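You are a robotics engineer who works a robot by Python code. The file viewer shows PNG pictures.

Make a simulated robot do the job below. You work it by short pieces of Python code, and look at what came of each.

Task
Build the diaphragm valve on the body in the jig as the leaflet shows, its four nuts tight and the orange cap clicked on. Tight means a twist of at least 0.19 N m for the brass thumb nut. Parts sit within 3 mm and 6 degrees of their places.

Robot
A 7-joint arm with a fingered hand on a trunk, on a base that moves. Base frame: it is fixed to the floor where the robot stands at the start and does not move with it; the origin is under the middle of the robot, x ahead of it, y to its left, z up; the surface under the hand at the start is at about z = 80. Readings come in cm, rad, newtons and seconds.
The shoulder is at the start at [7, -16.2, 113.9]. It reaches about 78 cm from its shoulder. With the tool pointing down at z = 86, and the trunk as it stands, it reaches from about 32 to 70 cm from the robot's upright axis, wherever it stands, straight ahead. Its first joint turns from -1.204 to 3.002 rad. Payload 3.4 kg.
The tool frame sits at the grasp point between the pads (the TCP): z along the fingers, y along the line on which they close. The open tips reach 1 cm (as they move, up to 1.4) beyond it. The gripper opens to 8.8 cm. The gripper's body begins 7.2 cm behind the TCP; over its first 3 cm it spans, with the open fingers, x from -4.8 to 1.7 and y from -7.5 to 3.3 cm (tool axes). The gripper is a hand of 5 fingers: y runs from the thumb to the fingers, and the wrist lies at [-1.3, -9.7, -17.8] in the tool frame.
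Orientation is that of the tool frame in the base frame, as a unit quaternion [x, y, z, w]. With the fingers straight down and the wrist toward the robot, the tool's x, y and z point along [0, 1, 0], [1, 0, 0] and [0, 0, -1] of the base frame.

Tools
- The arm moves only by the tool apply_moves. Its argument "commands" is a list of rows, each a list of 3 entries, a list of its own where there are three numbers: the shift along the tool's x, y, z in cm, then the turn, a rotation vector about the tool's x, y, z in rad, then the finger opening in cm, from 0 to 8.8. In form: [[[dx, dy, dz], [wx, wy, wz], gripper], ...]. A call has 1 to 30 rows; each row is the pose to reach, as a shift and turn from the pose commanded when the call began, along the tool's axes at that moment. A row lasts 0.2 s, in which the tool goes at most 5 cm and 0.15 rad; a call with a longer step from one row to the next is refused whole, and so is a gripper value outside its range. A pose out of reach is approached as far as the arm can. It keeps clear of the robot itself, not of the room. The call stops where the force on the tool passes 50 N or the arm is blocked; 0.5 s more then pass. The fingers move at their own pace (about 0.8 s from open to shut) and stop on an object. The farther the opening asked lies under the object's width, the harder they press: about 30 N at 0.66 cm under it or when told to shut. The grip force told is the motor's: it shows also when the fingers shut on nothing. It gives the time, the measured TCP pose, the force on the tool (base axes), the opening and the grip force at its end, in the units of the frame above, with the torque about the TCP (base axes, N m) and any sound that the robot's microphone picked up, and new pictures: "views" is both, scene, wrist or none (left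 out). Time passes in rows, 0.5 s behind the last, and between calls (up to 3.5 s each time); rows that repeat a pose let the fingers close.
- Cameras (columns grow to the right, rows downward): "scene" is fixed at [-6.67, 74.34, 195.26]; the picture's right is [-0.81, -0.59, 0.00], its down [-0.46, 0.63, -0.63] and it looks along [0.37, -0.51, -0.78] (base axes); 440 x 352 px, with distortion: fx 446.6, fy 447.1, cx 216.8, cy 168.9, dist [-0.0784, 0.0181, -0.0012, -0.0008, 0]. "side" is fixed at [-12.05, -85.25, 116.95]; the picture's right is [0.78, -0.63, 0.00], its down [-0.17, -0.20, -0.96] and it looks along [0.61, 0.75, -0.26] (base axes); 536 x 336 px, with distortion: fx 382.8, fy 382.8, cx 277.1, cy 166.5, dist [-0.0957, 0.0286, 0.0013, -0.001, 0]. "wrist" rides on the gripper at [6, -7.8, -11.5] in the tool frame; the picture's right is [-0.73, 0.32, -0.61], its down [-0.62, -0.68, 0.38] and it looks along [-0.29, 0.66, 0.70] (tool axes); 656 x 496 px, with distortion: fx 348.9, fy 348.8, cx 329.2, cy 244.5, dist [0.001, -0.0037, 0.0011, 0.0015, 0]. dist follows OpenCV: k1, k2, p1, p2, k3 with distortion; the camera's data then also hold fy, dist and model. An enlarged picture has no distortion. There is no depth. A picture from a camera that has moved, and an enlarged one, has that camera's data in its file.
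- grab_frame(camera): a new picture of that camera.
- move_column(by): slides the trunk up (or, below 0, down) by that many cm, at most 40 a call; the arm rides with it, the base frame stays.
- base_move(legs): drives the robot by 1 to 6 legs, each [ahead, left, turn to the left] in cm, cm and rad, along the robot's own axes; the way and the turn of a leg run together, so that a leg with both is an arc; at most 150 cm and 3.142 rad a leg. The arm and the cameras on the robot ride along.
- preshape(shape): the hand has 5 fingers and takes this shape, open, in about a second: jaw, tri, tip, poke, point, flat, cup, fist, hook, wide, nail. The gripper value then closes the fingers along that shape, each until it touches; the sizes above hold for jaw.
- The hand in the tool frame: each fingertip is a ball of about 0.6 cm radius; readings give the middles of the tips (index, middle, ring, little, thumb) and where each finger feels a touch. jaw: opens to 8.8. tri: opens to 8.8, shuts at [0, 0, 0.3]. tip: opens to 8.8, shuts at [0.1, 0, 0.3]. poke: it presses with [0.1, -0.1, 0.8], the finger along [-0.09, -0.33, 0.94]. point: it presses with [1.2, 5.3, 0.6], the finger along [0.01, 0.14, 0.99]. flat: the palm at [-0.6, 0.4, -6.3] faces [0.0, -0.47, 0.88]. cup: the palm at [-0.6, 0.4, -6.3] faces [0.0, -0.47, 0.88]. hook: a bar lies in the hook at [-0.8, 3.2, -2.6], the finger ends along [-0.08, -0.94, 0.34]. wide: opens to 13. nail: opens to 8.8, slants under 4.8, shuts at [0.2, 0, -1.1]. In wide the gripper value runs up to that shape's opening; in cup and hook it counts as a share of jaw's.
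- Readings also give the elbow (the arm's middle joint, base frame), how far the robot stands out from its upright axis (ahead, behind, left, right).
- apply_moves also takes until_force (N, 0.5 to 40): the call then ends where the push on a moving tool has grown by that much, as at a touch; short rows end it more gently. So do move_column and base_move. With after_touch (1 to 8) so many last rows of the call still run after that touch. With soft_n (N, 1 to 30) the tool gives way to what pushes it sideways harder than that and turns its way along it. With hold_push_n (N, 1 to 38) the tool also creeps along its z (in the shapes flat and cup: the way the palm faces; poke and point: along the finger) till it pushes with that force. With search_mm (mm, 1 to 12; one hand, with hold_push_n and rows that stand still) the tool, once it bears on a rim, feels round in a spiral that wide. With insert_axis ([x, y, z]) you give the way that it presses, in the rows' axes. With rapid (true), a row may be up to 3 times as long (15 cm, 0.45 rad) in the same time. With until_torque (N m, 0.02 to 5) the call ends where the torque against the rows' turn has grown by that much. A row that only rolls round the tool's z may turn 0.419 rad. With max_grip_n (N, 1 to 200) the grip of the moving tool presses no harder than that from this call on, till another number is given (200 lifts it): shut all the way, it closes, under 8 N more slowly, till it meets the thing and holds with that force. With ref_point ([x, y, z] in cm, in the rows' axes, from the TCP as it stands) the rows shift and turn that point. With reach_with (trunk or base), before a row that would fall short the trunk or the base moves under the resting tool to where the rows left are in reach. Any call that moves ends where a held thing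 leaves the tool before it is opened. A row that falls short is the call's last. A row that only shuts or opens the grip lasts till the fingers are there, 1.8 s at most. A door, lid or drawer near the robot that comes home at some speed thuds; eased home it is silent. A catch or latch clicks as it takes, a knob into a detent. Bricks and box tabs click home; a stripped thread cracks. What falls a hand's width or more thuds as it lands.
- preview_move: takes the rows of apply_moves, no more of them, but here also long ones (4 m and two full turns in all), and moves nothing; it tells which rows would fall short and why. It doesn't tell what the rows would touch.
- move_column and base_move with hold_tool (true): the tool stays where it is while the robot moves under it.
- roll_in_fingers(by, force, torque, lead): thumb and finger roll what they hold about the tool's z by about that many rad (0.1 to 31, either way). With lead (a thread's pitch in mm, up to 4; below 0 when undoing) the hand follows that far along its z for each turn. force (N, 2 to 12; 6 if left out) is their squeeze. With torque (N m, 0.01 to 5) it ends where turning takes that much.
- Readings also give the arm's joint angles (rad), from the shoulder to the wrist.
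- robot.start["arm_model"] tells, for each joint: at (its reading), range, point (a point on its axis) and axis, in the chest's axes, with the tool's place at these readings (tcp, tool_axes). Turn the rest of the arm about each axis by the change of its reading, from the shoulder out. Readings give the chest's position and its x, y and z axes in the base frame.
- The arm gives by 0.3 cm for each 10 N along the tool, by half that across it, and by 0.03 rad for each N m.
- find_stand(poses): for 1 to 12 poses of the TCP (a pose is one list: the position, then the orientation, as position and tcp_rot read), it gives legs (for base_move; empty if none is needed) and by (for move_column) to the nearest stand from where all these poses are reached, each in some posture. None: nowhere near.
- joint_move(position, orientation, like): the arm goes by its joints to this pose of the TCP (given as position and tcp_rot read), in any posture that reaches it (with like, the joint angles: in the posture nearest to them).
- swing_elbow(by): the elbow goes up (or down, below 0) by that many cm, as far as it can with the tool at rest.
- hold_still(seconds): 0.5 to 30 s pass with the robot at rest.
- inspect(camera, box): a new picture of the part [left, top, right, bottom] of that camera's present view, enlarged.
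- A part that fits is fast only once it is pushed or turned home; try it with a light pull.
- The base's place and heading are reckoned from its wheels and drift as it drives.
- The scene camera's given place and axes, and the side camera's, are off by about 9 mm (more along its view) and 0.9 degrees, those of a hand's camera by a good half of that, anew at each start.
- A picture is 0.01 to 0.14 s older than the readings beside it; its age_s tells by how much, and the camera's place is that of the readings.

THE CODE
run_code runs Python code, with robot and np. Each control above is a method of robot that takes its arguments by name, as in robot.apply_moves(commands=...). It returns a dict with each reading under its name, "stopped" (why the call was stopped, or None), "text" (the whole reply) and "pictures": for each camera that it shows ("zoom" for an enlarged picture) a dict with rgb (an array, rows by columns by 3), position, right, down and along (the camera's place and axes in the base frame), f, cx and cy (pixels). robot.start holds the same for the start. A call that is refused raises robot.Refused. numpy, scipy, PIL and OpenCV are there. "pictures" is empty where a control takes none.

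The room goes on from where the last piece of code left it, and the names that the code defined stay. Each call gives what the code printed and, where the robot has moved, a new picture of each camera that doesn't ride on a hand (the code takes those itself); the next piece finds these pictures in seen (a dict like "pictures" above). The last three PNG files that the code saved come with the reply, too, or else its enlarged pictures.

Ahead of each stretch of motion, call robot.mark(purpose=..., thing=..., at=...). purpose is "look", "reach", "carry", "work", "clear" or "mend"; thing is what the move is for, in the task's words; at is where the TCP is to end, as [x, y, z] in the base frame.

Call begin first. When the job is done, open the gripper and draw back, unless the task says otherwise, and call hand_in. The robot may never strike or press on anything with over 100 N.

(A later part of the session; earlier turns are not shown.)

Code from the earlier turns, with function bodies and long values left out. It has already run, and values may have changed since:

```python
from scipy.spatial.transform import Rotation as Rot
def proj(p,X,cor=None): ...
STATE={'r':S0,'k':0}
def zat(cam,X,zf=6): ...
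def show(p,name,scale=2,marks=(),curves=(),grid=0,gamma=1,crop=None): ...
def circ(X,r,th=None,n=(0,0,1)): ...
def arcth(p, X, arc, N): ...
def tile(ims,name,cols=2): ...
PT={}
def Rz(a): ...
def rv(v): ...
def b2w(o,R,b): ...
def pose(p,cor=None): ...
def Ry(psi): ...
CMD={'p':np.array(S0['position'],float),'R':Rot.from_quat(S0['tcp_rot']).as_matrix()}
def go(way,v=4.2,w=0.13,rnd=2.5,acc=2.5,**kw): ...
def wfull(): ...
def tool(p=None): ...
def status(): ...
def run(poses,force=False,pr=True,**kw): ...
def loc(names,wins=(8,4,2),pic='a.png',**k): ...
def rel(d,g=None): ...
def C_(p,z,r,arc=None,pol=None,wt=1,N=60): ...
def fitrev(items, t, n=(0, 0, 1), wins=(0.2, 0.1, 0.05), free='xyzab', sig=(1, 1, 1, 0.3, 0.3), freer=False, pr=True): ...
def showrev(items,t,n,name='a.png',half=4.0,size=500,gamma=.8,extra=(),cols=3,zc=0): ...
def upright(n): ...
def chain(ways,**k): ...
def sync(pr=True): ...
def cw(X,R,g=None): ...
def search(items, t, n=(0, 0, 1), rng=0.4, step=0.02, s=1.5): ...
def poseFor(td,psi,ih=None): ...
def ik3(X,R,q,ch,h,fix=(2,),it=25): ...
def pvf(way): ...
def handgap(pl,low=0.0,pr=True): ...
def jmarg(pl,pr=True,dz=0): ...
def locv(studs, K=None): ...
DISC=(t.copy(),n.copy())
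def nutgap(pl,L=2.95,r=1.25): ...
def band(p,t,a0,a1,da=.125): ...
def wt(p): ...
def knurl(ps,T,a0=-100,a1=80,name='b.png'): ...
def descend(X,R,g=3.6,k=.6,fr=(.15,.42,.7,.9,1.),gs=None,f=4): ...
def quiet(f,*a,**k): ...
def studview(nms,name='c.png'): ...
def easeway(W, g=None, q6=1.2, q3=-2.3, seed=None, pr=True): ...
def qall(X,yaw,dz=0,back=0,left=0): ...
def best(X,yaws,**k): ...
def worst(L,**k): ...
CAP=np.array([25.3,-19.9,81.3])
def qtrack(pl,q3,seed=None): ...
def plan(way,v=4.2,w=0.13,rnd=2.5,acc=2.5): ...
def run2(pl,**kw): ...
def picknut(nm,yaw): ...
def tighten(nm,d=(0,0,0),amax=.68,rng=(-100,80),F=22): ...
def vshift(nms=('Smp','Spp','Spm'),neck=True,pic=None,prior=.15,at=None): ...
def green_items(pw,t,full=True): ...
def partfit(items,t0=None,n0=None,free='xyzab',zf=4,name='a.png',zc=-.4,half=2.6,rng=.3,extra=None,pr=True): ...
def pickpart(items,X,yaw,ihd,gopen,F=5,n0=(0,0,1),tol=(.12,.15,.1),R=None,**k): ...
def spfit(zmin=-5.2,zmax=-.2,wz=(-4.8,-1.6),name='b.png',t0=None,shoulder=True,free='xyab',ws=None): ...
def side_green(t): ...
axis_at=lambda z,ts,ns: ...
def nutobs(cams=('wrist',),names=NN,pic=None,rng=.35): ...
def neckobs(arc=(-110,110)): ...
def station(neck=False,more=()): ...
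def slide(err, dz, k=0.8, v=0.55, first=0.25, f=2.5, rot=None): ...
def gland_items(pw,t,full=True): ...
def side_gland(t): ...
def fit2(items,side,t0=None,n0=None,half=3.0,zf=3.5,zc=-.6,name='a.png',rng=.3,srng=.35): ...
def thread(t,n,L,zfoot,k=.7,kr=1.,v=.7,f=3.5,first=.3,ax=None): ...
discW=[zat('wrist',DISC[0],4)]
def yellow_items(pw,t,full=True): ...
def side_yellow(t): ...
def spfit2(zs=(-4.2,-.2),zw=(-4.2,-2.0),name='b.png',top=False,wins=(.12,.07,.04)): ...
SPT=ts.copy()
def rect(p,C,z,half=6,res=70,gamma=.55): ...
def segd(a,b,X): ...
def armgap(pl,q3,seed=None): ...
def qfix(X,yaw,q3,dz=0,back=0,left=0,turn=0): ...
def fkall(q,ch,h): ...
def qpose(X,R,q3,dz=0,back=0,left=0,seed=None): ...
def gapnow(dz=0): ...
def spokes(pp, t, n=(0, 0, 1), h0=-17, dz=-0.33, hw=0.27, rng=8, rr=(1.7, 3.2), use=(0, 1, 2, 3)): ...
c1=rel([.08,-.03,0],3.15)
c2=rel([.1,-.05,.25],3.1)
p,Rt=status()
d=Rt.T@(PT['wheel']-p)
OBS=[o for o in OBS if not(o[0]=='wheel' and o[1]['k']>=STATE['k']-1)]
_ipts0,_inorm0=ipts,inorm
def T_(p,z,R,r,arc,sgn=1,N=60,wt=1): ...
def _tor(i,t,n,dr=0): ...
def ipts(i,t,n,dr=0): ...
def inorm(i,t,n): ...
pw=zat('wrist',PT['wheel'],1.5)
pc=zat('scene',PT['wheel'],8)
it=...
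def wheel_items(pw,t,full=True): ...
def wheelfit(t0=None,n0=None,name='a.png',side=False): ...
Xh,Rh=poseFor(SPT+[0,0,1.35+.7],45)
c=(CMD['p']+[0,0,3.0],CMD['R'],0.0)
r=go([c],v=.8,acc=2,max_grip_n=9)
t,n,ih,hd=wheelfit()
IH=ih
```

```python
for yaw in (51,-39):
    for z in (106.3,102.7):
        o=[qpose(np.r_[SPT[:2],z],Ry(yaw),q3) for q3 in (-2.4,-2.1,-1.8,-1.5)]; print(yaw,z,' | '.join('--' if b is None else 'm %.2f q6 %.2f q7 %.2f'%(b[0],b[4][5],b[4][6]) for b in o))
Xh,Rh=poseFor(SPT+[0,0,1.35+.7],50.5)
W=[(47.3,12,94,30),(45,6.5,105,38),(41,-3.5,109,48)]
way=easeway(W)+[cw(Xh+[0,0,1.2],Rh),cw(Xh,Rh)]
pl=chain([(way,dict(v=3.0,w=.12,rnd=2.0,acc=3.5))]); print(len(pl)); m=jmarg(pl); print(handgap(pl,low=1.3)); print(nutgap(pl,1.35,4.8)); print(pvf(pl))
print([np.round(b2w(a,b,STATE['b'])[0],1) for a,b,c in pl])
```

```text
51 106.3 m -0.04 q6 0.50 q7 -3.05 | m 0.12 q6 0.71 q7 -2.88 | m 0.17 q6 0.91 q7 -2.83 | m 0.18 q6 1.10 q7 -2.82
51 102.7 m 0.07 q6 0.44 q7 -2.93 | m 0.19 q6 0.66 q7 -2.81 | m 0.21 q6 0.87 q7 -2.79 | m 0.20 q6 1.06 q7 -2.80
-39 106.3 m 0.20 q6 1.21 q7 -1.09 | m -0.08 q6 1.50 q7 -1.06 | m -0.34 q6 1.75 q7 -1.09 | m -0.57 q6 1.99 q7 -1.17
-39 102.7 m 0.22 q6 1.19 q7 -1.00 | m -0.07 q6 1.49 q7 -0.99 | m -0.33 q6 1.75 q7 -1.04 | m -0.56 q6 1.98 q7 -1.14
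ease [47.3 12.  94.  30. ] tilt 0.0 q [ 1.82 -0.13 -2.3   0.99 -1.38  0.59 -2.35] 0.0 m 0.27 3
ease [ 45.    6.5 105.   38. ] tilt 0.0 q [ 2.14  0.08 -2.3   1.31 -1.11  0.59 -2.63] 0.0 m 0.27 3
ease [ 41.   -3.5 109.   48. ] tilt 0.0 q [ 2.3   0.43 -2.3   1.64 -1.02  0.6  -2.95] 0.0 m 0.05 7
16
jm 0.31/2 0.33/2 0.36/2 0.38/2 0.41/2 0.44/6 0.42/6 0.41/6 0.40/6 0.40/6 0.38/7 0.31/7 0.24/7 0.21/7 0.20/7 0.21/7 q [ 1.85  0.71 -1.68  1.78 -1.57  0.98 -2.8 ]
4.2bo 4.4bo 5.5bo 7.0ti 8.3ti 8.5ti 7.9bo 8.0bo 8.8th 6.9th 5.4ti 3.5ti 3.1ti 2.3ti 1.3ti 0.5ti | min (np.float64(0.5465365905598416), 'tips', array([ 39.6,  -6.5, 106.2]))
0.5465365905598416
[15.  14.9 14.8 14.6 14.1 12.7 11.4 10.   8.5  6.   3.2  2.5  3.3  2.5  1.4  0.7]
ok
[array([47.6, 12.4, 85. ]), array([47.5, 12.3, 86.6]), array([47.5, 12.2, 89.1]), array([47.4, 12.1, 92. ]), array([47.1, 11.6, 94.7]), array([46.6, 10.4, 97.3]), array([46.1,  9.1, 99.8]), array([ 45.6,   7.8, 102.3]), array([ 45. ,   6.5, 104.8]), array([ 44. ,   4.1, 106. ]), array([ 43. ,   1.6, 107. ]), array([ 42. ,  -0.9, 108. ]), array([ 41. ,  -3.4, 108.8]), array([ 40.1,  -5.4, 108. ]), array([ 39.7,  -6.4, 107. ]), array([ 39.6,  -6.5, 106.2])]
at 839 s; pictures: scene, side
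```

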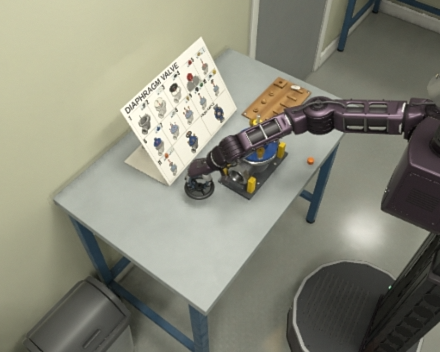

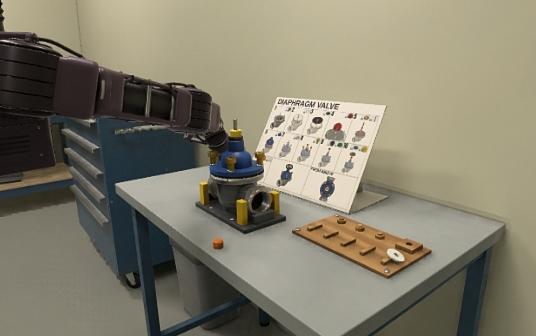

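```python
r=run2(pl,max_grip_n=9)
station(); t,n,ih,hd=wheelfit(side=True); IH=ih
ts,ns=spfit2(zs=(-2.6,-.2),zw=(-2.6,-1.0)); print('err',t-1.35*n-ts)
show(wfull(),'c.png',1.3,gamma=.7)
```

```text
t 842.5 stop None pos [39.24, -6.95, 106.24] dcmd [-0.027 -0.007  0.027] drot(mrad) [4.7 0.5 2.3] F [-0.1, -0.2, -0.8] M [-0.04, 0.0, 0.03] g 2.54 9.3
  q [1.672, 0.705, -1.426, 1.782, -1.677, 1.134, -2.8] tips [[0.76, 1.76, 0.32], [-0.73, 1.75, 0.33], [-2.12, -0.42, -5.53], [-3.14, -0.54, -5.88], [-0.07, -1.85, 0.19]] {'touch': [[1.08, 1.6, 0.35], [-0.94, 1.39, 0.3], None, None, [-0.03, -1.38, 0.26]], "joints allow a turn about the tool's z of": [2.094, 0.0]}
wr nutMP 80 [ 0.153 -0.136]  | wr nutPP 80 [ 0.193 -0.134]  | wr nutPM 0 [-0.11   0.295] REJ | wr nutMM 77 [ 0.156 -0.176]  | 

station [ 0.001  0.001  0.    -0.109  0.132 -0.082]
true [ 39.687  -6.444 106.119] true-cmd [ 0.057  0.022 -0.095] rot [ 3.4 -0.2  2.7] true-read [ 0.084  0.029 -0.121]
rev [ 39.583  -6.384 106.284] tilt deg [-0.49  0.56] wrc70/70:0.06 wrt85/90:0.22 wrt57/60:0.58 wrc26/30:0.29 sit67/70:0.23 sic12/30:0.55 
in hand [ 0.116 -0.016 -0.167] [-0.003  0.02  -1.   ] yaw 50.7 spokes [np.float64(0.4), np.float64(-0.2)]
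rev [ 39.561  -6.413 104.35 ] tilt deg [ 0.02 -0.01] wrs27/48:0.05 sis27/48:0.07 
[0.024 0.01  0.   ]
err [0.034 0.016 0.584]
at 843 s; pictures: scene, side, a.png, b.png, c.png
```

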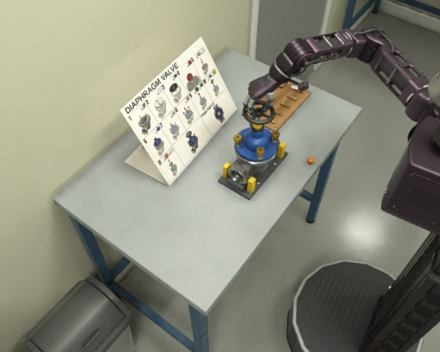

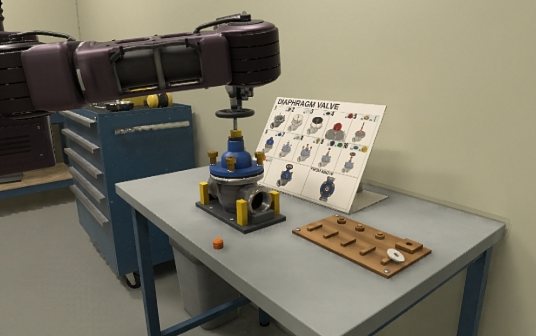

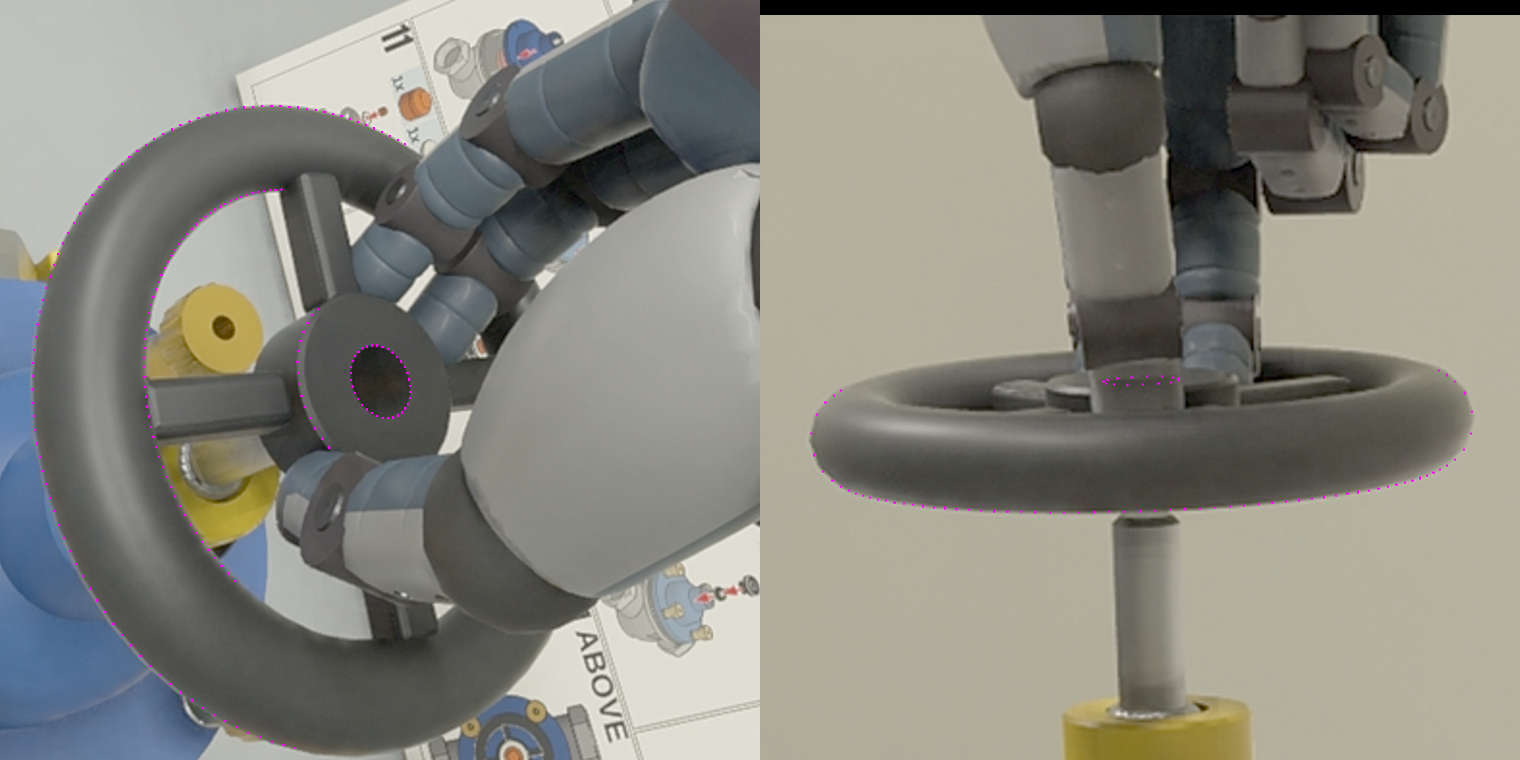

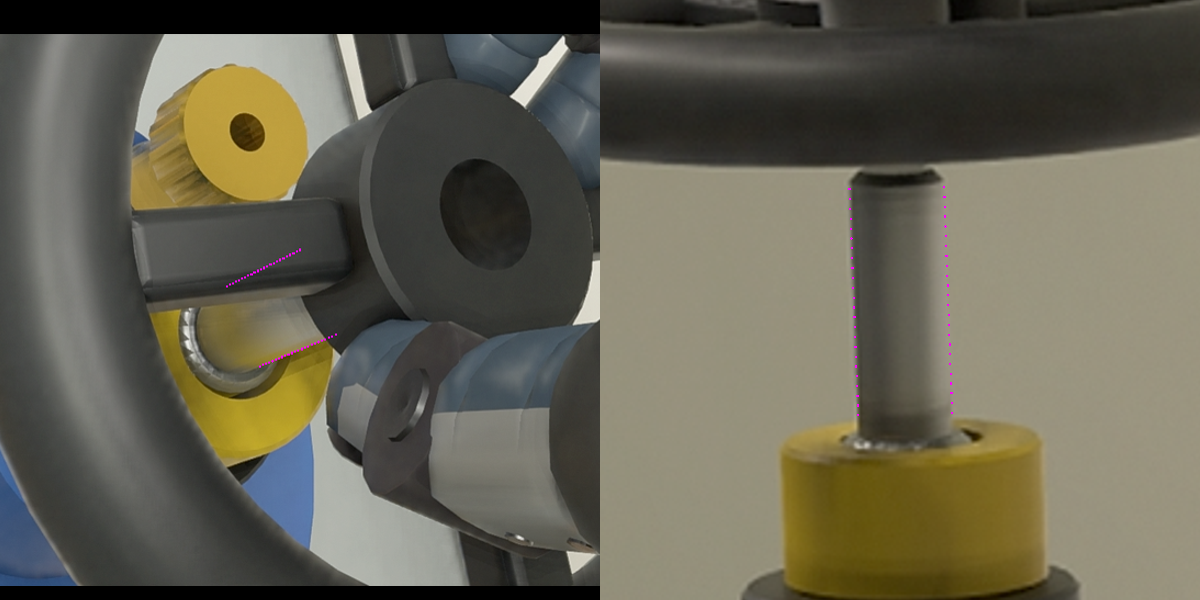

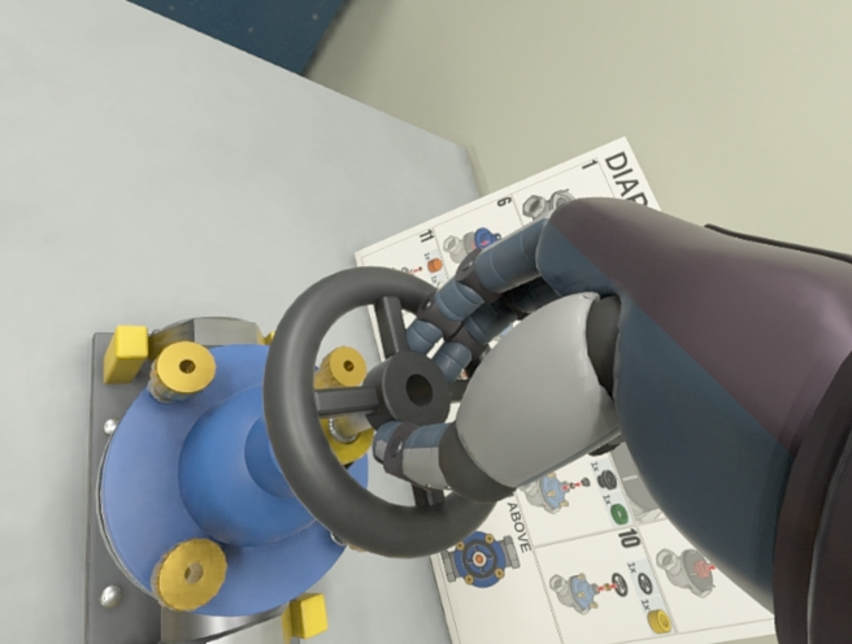

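```python
SPT=ts.copy()
r=thread(t,n,1.35,101.38,k=.7,kr=.6,v=.35,first=.15,f=4)
station(); t,n,ih,hd=wheelfit(side=True); print('top',t)
show(zat('side',PT['neck']+[0,0,3],8),'b.png',1.6,gamma=.6)
```

```text
t 845.3 stop None pos [39.24, -6.98, 102.75] dcmd [-0.016 -0.02   0.12 ] drot(mrad) [-1.2 -4.6  1.6] F [0.1, -0.4, 2.8] M [0.01, 0.0, 0.04] g 2.54 9.1
  q [1.604, 0.721, -1.452, 1.812, -1.751, 1.079, -2.782] tips [[0.76, 1.76, 0.32], [-0.73, 1.75, 0.33], [-2.12, -0.42, -5.53], [-3.14, -0.54, -5.88], [0.02, -1.79, 0.19]] {'touch': [[0.95, 1.62, 0.27], [-0.99, 1.37, 0.31], None, None, [0.08, -1.4, 0.14]], "joints allow a turn about the tool's z of": [2.094, 0.0]}
wr nutMP 80 [ 0.089 -0.016]  | wr nutPP 44 [ 0.04  -0.004] REJ | wr nutPM 8 [-0.156  0.208] REJ | wr nutMM 75 [0.1   0.041]  | 

station [ 0.     0.    -0.001 -0.112 -0.027  0.1  ]
true [ 39.664  -6.536 102.64 ] true-cmd [ 0.051 -0.05   0.01 ] rot [-1.5 -6.9  2.4] true-read [ 0.067 -0.029 -0.11 ]
rev [ 39.53   -6.46  102.879] tilt deg [ 0.62 -0.3 ] wrc35/70:0.25 wrt90/90:0.22 wrt47/60:0.65 wrc25/30:0.36 sit68/70:0.22 sic9/30:0.80 
in hand [ 0.148 -0.022 -0.242] [-0.028  0.022 -0.999] yaw 50.6 spokes [np.float64(-0.8), np.float64(-1.4)]
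top [ 39.53   -6.46  102.879]
at 845 s; pictures: scene, side, a.png, b.png
```

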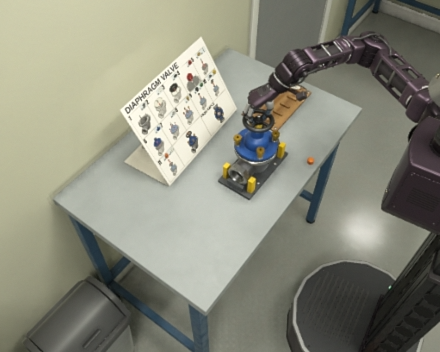

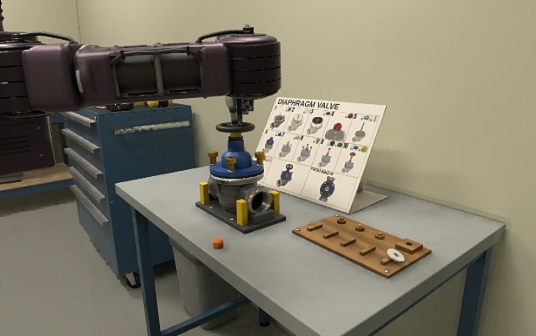

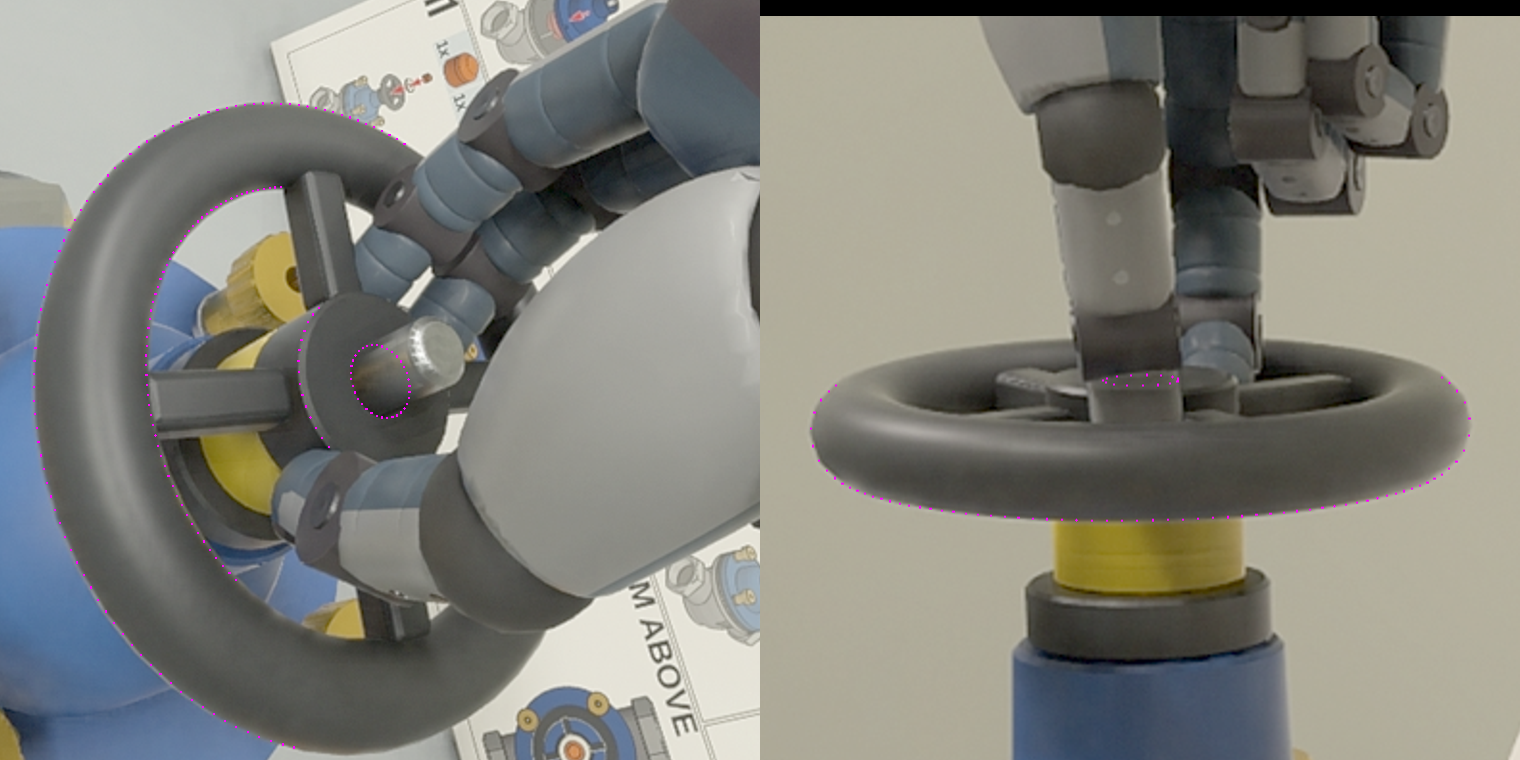

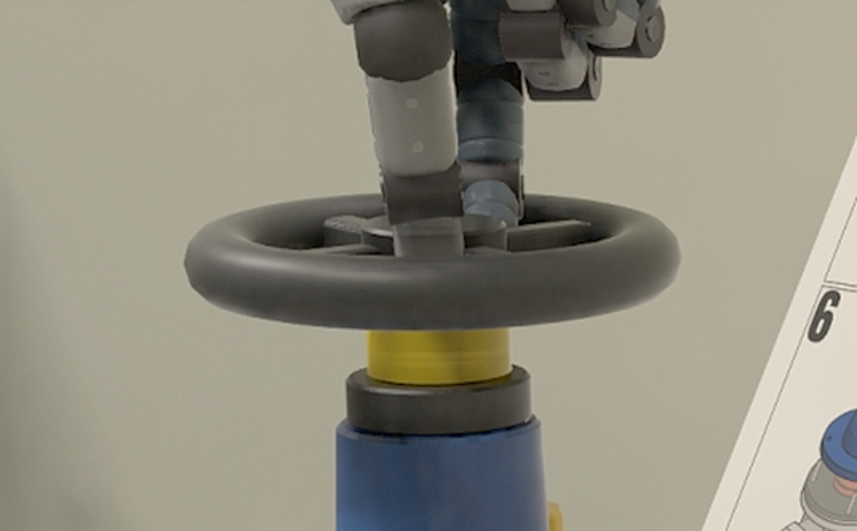

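```python
import inspect as _ins
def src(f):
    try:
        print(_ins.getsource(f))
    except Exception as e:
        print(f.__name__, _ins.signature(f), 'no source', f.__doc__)
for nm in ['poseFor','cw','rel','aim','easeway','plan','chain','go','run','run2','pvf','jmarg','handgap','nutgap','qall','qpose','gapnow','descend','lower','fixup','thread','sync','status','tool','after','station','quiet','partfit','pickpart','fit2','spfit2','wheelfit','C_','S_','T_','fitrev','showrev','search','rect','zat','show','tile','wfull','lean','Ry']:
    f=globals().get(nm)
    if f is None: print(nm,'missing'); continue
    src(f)
print(STATE)
```

```text
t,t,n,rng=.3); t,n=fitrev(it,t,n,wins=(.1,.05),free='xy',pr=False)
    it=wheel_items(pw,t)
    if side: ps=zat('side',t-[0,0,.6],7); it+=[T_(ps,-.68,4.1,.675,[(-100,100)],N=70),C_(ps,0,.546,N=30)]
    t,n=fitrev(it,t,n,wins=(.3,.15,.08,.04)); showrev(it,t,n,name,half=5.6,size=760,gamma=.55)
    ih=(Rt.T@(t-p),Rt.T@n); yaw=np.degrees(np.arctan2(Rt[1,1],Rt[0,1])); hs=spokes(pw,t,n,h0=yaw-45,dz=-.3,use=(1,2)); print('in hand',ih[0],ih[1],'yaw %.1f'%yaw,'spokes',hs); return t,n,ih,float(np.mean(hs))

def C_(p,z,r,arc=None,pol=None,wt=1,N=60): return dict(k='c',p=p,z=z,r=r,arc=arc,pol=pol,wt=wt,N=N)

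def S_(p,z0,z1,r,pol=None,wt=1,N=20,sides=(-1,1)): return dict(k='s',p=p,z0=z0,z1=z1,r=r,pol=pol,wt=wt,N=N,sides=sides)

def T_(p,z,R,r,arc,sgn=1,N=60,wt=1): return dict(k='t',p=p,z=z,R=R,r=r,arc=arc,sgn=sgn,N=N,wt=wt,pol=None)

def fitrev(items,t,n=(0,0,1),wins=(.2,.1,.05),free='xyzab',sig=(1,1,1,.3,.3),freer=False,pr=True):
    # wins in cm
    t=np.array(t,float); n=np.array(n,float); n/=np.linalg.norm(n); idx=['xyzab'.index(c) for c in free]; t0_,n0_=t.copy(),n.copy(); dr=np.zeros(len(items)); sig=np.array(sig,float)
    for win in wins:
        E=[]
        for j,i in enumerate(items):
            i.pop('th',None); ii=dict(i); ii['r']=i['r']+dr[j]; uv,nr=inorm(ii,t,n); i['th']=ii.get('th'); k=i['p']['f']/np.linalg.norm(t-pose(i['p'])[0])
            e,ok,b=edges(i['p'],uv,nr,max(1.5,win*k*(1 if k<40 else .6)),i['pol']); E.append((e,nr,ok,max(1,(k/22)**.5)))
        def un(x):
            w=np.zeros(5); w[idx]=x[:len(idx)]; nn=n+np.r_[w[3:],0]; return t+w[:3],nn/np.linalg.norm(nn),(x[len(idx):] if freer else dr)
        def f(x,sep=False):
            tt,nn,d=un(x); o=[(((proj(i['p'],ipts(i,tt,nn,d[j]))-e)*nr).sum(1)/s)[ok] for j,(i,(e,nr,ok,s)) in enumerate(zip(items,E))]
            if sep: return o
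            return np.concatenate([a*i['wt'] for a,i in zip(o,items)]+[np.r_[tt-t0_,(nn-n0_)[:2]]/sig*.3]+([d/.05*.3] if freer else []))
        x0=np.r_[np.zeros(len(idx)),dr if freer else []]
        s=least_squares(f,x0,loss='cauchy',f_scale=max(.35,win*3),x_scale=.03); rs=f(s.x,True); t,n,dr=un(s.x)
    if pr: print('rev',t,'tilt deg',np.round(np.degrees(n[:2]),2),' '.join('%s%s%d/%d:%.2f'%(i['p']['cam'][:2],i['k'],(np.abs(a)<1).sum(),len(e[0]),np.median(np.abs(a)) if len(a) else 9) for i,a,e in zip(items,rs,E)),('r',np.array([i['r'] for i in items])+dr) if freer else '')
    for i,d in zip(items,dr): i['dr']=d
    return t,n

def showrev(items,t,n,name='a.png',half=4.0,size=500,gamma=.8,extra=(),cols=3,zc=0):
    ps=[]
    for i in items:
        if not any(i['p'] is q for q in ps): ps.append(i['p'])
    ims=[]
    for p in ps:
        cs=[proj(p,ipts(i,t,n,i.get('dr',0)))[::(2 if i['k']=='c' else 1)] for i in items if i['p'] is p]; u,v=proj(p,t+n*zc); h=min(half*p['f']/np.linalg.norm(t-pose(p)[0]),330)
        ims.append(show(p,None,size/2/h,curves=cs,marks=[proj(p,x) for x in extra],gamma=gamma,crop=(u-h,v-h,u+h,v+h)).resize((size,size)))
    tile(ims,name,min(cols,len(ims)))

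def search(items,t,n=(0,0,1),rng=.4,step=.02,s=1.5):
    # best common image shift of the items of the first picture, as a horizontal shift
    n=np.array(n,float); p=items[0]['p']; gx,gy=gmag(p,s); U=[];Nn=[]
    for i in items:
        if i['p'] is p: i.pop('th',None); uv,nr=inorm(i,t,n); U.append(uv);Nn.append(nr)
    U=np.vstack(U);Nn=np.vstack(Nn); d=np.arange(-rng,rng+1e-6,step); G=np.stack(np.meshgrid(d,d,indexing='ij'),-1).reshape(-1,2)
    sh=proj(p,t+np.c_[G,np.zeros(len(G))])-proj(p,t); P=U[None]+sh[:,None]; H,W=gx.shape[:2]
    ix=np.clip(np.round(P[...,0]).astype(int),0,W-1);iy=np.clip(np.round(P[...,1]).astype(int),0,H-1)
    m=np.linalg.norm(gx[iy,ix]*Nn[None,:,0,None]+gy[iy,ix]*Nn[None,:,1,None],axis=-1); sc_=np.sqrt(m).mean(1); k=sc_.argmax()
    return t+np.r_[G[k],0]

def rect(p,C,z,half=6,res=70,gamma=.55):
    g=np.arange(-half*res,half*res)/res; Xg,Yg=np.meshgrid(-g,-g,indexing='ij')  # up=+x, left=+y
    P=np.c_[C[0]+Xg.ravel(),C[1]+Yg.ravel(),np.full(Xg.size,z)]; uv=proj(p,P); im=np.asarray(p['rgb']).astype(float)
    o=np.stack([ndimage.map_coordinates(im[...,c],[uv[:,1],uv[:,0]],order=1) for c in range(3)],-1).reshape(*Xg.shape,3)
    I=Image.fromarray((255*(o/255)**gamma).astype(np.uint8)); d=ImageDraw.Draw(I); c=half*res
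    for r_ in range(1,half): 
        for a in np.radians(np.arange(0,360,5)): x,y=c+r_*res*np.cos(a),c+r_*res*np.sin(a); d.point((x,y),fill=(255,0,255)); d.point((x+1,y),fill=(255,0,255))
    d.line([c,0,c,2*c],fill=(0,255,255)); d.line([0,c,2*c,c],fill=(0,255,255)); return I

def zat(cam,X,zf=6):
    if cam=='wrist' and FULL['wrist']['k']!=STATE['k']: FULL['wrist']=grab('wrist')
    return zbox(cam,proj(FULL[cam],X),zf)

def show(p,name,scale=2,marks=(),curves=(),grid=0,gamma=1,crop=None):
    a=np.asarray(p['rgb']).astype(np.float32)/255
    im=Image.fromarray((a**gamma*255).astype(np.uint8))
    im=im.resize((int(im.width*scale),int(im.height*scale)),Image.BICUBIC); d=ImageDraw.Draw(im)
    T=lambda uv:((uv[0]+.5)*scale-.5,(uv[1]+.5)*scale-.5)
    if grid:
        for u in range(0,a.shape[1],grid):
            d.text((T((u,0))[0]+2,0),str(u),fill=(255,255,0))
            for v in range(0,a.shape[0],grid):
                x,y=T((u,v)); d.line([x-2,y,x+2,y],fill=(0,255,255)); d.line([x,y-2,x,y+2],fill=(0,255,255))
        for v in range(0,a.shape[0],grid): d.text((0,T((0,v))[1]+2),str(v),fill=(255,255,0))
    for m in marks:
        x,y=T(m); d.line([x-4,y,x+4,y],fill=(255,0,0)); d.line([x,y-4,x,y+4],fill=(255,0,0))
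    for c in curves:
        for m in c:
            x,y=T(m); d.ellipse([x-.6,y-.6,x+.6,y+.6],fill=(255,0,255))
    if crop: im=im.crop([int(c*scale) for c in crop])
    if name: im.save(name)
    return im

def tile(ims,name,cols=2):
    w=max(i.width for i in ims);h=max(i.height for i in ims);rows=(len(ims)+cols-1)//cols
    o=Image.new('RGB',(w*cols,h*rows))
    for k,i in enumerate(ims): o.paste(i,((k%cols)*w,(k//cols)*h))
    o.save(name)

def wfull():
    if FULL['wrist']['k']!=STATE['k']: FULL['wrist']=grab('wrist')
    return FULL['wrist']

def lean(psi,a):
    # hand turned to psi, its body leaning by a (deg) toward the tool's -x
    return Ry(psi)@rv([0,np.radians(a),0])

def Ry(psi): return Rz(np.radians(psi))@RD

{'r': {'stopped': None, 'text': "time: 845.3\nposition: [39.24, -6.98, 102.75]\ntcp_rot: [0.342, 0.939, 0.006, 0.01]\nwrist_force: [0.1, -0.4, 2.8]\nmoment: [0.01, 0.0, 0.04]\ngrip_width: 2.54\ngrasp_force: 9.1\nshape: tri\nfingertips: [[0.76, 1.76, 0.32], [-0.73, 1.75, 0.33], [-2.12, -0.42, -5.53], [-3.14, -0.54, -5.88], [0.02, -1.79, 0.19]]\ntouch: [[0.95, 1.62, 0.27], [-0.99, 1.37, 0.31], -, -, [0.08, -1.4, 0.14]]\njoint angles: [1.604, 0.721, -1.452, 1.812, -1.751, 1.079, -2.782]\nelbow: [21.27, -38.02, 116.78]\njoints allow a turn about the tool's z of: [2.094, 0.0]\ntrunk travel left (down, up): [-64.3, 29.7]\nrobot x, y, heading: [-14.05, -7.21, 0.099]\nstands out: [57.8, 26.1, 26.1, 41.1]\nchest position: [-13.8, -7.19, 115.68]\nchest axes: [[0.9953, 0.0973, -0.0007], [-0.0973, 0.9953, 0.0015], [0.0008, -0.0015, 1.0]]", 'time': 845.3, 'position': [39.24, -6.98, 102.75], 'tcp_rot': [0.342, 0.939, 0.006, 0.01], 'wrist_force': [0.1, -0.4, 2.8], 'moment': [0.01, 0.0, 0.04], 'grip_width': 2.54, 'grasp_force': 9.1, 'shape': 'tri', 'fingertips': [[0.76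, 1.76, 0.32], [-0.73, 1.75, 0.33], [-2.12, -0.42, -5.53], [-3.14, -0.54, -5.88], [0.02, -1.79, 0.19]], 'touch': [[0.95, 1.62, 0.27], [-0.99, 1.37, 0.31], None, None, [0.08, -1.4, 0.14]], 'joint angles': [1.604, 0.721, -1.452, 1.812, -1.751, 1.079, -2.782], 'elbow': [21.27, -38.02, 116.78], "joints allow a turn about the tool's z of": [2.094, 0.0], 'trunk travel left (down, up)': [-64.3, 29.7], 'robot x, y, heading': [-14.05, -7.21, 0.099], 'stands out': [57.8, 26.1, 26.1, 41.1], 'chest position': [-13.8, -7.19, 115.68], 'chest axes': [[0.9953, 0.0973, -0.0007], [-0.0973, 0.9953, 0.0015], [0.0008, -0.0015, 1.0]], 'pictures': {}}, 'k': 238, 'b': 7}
at 845 s; pictures: none, as the robot has not moved
```

```python
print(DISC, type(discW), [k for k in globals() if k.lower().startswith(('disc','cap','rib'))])
t,n=np.array(DISC[0]),np.array(DISC[1])
def Rdisc(yaw,k=1.,n=None):
    n=np.array(DISC[1]) if n is None else n; n=n/np.linalg.norm(n)
    return rv(-k*Rot.from_matrix(upright(n)).as_rotvec())@Ry(yaw)
print(Rdisc(27)[:,2])
for k in (1,.5,0):
  for yaw in (15,27,40):
    for dz in (0,-10,10):
        o=[]
        for q3 in (-2.35,-2.1,-1.8,-1.4,-1.0):
            a=qpose(t,Rdisc(yaw,k),q3,dz=dz)
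            o.append('  --  ' if a is None else '%.2f(q6 %.2f q7 %.2f)'%(a[0],a[4][5],a[4][6]))
        print(k,yaw,dz,' '.join(o))
print([ (j['range']) for j in robot.start['arm_model']['joints']] if 'joints' in robot.start['arm_model'] else robot.start['arm_model'])
pz=zat('scene',t,14); ps=zat('side',t,12)
dw=discW if isinstance(discW,dict) else discW[0]
u,v=proj(dw,t); print(u,v,pose(dw)[0])
tile([show(dw,None,1,gamma=.7).resize((640,484)),show(pz,None,1,gamma=.7).resize((605,484)),show(ps,None,1,gamma=.7).resize((640,401))],'a.png',2)
```

```text
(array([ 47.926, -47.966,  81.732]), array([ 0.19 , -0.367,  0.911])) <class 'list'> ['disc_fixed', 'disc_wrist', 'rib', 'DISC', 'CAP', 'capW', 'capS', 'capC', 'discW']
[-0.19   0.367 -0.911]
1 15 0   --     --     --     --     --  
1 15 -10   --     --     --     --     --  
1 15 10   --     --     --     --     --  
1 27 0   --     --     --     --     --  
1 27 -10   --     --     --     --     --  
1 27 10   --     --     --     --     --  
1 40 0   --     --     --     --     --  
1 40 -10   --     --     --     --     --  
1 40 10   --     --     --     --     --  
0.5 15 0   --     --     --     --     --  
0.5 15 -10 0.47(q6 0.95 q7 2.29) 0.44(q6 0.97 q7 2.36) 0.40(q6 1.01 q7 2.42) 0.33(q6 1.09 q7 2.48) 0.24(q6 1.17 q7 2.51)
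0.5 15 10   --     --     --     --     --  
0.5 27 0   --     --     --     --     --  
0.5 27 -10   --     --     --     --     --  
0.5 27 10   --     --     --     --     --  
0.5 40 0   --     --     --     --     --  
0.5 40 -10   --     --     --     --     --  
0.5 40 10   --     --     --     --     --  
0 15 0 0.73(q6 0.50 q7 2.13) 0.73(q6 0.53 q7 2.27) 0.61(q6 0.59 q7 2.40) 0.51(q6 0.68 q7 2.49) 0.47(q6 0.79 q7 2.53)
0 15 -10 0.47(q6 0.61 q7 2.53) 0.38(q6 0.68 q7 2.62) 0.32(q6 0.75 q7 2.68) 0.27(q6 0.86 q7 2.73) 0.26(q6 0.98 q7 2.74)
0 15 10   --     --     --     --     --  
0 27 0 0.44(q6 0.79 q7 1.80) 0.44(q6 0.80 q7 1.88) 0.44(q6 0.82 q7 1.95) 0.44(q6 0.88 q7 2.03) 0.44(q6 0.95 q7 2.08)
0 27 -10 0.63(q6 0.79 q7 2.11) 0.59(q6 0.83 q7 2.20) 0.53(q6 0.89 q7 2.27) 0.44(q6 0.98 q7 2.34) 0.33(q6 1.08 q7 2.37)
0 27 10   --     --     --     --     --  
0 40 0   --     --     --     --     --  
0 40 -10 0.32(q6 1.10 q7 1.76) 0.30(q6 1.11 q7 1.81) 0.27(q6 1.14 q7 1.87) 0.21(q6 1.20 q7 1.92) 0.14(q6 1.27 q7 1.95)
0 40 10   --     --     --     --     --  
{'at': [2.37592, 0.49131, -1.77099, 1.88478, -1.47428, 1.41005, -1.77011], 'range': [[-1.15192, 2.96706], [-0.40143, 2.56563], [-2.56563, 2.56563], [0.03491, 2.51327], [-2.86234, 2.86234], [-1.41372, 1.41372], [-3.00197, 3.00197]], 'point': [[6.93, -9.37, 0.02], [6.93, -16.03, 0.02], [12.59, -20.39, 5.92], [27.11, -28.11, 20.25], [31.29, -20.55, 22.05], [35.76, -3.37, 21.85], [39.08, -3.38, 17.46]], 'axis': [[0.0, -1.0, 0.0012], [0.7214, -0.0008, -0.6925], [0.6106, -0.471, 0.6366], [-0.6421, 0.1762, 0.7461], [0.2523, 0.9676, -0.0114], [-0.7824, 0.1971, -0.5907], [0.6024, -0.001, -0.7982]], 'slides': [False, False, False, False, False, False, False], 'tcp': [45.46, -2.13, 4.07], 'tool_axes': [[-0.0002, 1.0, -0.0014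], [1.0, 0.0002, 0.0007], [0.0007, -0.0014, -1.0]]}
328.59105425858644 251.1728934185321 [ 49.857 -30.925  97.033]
at 845 s; pictures: a.png
```

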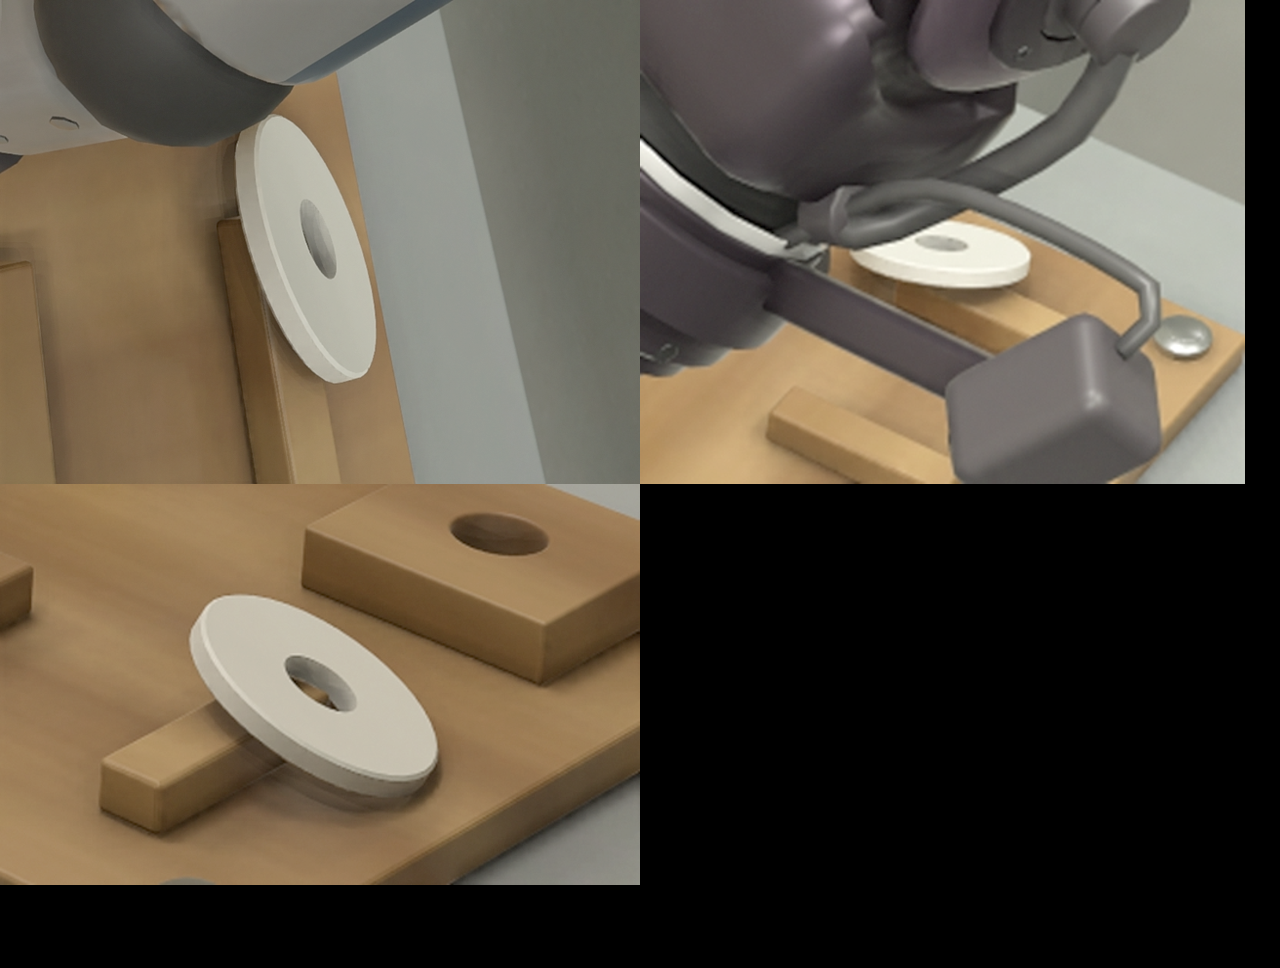

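```python
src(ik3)
rng_=np.random.default_rng(0)
AM=robot.start['arm_model']; QL=np.array(AM['range'])
def allik(X,R,dz=0,back=0,left=0,N=24,q3s=(-2.3,-1.9,-1.5,-1.0,-.5)):
    r=STATE['r']; h=r['robot x, y, heading'][2]; ch=np.array(r['chest position'])+[0,0,dz]+Rz(h)@[-back,left,0]; p_,R_,_=cw(X,R); S={}
    for q3 in q3s:
        for q5,q6,q7 in ((-1.8,.8,-2.2),(1.3,-.8,0.),(-1.8,.8,2.),(0,.8,2),(1.5,.8,1.),(-1.5,-.8,-2.),(0,-.8,-1.5),(2.5,-.8,-1.)):
            q,e,m,el=ik3(p_,R_,np.array([1.3,.6,q3,1.3,q5,q6,q7]),ch,h,it=30)
            if e<.05 and q[3]>0:
                q=(q+np.pi)%(2*np.pi)-np.pi; mm=np.minimum(q-QL[:,0],QL[:,1]-q); S[(q3,q[5]>0)]=(mm.min(),int(mm.argmin())+1,q)
    return S
for k,yaw in ((1,15),(1,27),(.7,20)):
    S=allik(t,Rdisc(yaw,k))
    for kk in sorted(S): print(k,yaw,kk,'%.2f/%d'%S[kk][:2],np.round(S[kk][2],2))
```

```text
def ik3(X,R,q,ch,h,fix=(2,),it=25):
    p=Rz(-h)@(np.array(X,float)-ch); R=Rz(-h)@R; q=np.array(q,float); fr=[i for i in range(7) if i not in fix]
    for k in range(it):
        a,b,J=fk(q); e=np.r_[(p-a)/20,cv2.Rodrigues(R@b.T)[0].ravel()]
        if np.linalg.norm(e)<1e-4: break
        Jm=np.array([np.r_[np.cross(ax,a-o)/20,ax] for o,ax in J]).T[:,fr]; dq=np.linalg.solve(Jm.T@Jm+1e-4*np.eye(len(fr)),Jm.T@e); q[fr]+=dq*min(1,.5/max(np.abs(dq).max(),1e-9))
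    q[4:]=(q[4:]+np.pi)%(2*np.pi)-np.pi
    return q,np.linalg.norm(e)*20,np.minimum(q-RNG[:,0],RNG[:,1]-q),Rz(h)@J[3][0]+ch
at 845 s; pictures: none, as the robot has not moved
```

```python
for k,yaw,dz in ((0,15,0),(0,20,0),(.3,15,-5),(.5,15,-10),(0,0,0),(0,-15,0),(0,-30,0)):
    S=allik(t,Rdisc(yaw,k),dz=dz,q3s=(-2.3,-1.5,-.5))
    for kk in sorted(S): print(k,yaw,dz,kk,'%.2f/%d'%S[kk][:2],np.round(S[kk][2],2))
print('--- stands')
def bestA(X,R,**k):
    b=None
    for q3 in (-2.35,-1.9,-1.45):
        a=qpose(X,R,q3,**k)
        if a is not None and a[4][6]<.5 and (b is None or a[0]>b[0]): b=a
    return b
for back in (0,-8):
  for left in (0,-12,-24,-36):
    o=[]
    for X_,R_ in ((t,Rdisc(20,1)),(t,Rdisc(20,.6)),(np.r_[SPT[:2],103.3],Ry(20)),(np.r_[SPT[:2],103.3],Ry(45)),(CAP,Ry(45)),(CAP,Ry(75))):
        a=bestA(X_,R_,back=back,left=left); o.append('   --   ' if a is None else '%.2f(%.2f,%.2f)'%(a[0],a[4][5],a[4][6]))
    print(back,left,' '.join(o))
```

```text
0 15 0 (-2.3, np.False_) 0.05/5 [ 1.48  0.95 -2.3   0.77  2.81 -0.51 -0.98]
0 15 0 (-2.3, np.True_) 0.27/3 [ 1.48  0.95 -2.3   0.77 -0.33  0.51  2.17]
0 15 0 (-1.5, np.False_) 0.73/4 [ 1.16  1.01 -1.5   0.77  2.03 -0.66 -0.67]
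0 15 0 (-1.5, np.True_) 0.53/7 [ 1.16  1.01 -1.5   0.77 -1.11  0.66  2.47]
0 15 0 (-0.5, np.False_) 0.46/6 [ 0.79  0.88 -0.5   0.77  1.32 -0.95 -0.63]
0 15 0 (-0.5, np.True_) 0.46/6 [ 0.79  0.87 -0.5   0.77 -1.83  0.95  2.52]
0 20 0 (-2.3, np.False_) -0.06/5 [ 1.45  0.92 -2.3   0.67  2.93 -0.61 -1.14]
0 20 0 (-2.3, np.True_) 0.27/3 [ 1.45  0.92 -2.3   0.67 -0.22  0.61  2.  ]
0 20 0 (-1.5, np.False_) 0.64/4 [ 1.16  0.98 -1.5   0.67  2.15 -0.73 -0.86]
0 20 0 (-1.5, np.True_) 0.64/4 [ 1.16  0.98 -1.5   0.67 -0.99  0.73  2.28]
0 20 0 (-0.5, np.False_) 0.42/6 [ 0.84  0.85 -0.5   0.67  1.37 -0.99 -0.8 ]
0 20 0 (-0.5, np.True_) 0.42/6 [ 0.84  0.85 -0.5   0.67 -1.77  0.99  2.35]
0.3 15 -5 (-2.3, np.False_) 0.06/5 [ 1.57  0.95 -2.3   0.67  2.8  -0.75 -0.9 ]
0.3 15 -5 (-2.3, np.True_) 0.27/3 [ 1.57  0.95 -2.3   0.67 -0.34  0.75  2.24]
0.3 15 -5 (-1.5, np.False_) 0.53/6 [ 1.27  1.01 -1.5   0.67  2.11 -0.88 -0.69]
0.3 15 -5 (-1.5, np.True_) 0.53/6 [ 1.27  1.01 -1.5   0.67 -1.03  0.88  2.45]
0.3 15 -5 (-0.5, np.False_) 0.27/6 [ 0.95  0.88 -0.5   0.67  1.36 -1.15 -0.64]
0.3 15 -5 (-0.5, np.True_) 0.27/6 [ 0.95  0.88 -0.5   0.67 -1.78  1.15  2.5 ]
0.5 15 -10 (-2.3, np.False_) 0.08/5 [ 1.65  0.94 -2.3   0.58  2.79 -0.95 -0.84]
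0.5 15 -10 (-2.3, np.True_) 0.27/3 [ 1.65  0.94 -2.3   0.58 -0.35  0.95  2.3 ]
0.5 15 -10 (-1.5, np.False_) 0.35/6 [ 1.39  0.99 -1.5   0.58  2.12 -1.07 -0.67]
0.5 15 -10 (-1.5, np.True_) 0.35/6 [ 1.39  0.99 -1.5   0.58 -1.02  1.07  2.47]
0.5 15 -10 (-0.5, np.False_) 0.11/6 [ 1.1   0.88 -0.5   0.58  1.34 -1.3  -0.63]
0.5 15 -10 (-0.5, np.True_) 0.11/6 [ 1.11  0.88 -0.5   0.58 -1.8   1.3   2.51]
0 0 0 (-2.3, np.False_) 0.27/3 [ 1.54  1.   -2.3   0.96  2.19 -0.32 -0.19]
0 0 0 (-2.3, np.True_) 0.05/7 [ 1.54  1.   -2.3   0.96 -0.95  0.32  2.95]
0 0 0 (-1.5, np.False_) 0.85/6 [ 1.15  1.07 -1.5   0.96  1.58 -0.56 -0.01]
0 0 0 (-1.5, np.True_) -0.13/7 [ 1.15  1.07 -1.5   0.96 -1.56  0.56  3.13]
0 0 0 (-0.5, np.False_) 0.52/6 [ 0.7   0.91 -0.5   0.96  1.07 -0.89 -0.13]
0 0 0 (-0.5, np.True_) -0.01/7 [ 0.7   0.91 -0.5   0.96 -2.07  0.89  3.01]
0 -15 0 (-2.3, np.False_) 0.27/3 [ 1.57  1.   -2.3   1.07  1.44 -0.37  0.75]
0 -15 0 (-2.3, np.True_) 0.27/3 [ 1.57  1.   -2.3   1.07 -1.7   0.37 -2.39]
0 -15 0 (-1.5, np.False_) 0.78/6 [ 1.15  1.07 -1.5   1.07  1.16 -0.63  0.61]
0 -15 0 (-1.5, np.True_) 0.47/7 [ 1.15  1.07 -1.5   1.07 -1.98  0.63 -2.54]
0 -15 0 (-0.5, np.False_) 0.48/6 [ 0.67  0.9  -0.5   1.07  0.8  -0.94  0.32]
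0 -15 0 (-0.5, np.True_) 0.18/7 [ 0.67  0.9  -0.5   1.07 -2.34  0.94 -2.82]
0 -30 0 (-2.3, np.False_) 0.27/3 [ 1.58  0.97 -2.3   1.12  1.16 -0.54  1.26]
0 -30 0 (-2.3, np.True_) 0.27/3 [ 1.58  0.97 -2.3   1.12 -1.98  0.54 -1.88]
0 -30 0 (-1.5, np.False_) 0.63/6 [ 1.15  1.05 -1.5   1.12  0.93 -0.79  1.03]
0 -30 0 (-1.5, np.True_) 0.63/6 [ 1.15  1.05 -1.5   1.12 -2.21  0.79 -2.11]
0 -30 0 (-0.5, np.False_) 0.36/6 [ 0.67  0.86 -0.5   1.12  0.58 -1.05  0.68]
0 -30 0 (-0.5, np.True_) 0.30/5 [ 0.67  0.86 -0.5   1.12 -2.57  1.05 -2.46]
--- stands
0 0    --       --    0.61(0.70,-1.83) 0.40(0.84,-2.60) 0.25(0.72,-2.53)    --   
0 -12    --       --    0.44(0.65,-1.70) 0.58(0.83,-2.35) 0.18(1.10,-2.28) 0.29(0.38,-2.30)
0 -24    --    0.08(0.63,-2.92) 0.25(1.09,-1.81) 0.35(0.84,-2.32) 0.15(1.17,-1.77) 0.46(0.74,-2.44)
0 -36 0.43(0.39,-2.57) 0.79(0.51,-2.21) -0.34(1.21,-2.30) -0.12(1.10,-2.64) 0.23(1.18,-1.69) 0.46(0.77,-2.32)
-8 0    --       --    0.27(0.79,-1.53) 0.34(0.91,-2.31) 0.02(0.74,-2.32)    --   
-8 -12    --       --    0.40(0.62,-1.32) 0.49(0.90,-2.00) -0.05(1.28,-2.20) 0.10(0.92,-2.84)
-8 -24 0.06(0.53,-2.94) 0.73(0.25,-2.27) 0.27(1.13,-1.49) 0.39(0.87,-1.94) 0.03(1.28,-1.07) 0.21(1.21,-2.67)
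-8 -36 0.70(0.63,-2.26) 0.52(0.80,-2.12) -0.11(1.50,-1.84) 0.02(1.27,-2.23) -0.04(1.45,-1.59) 0.29(1.01,-2.11)
at 845 s; pictures: none, as the robot has not moved
```

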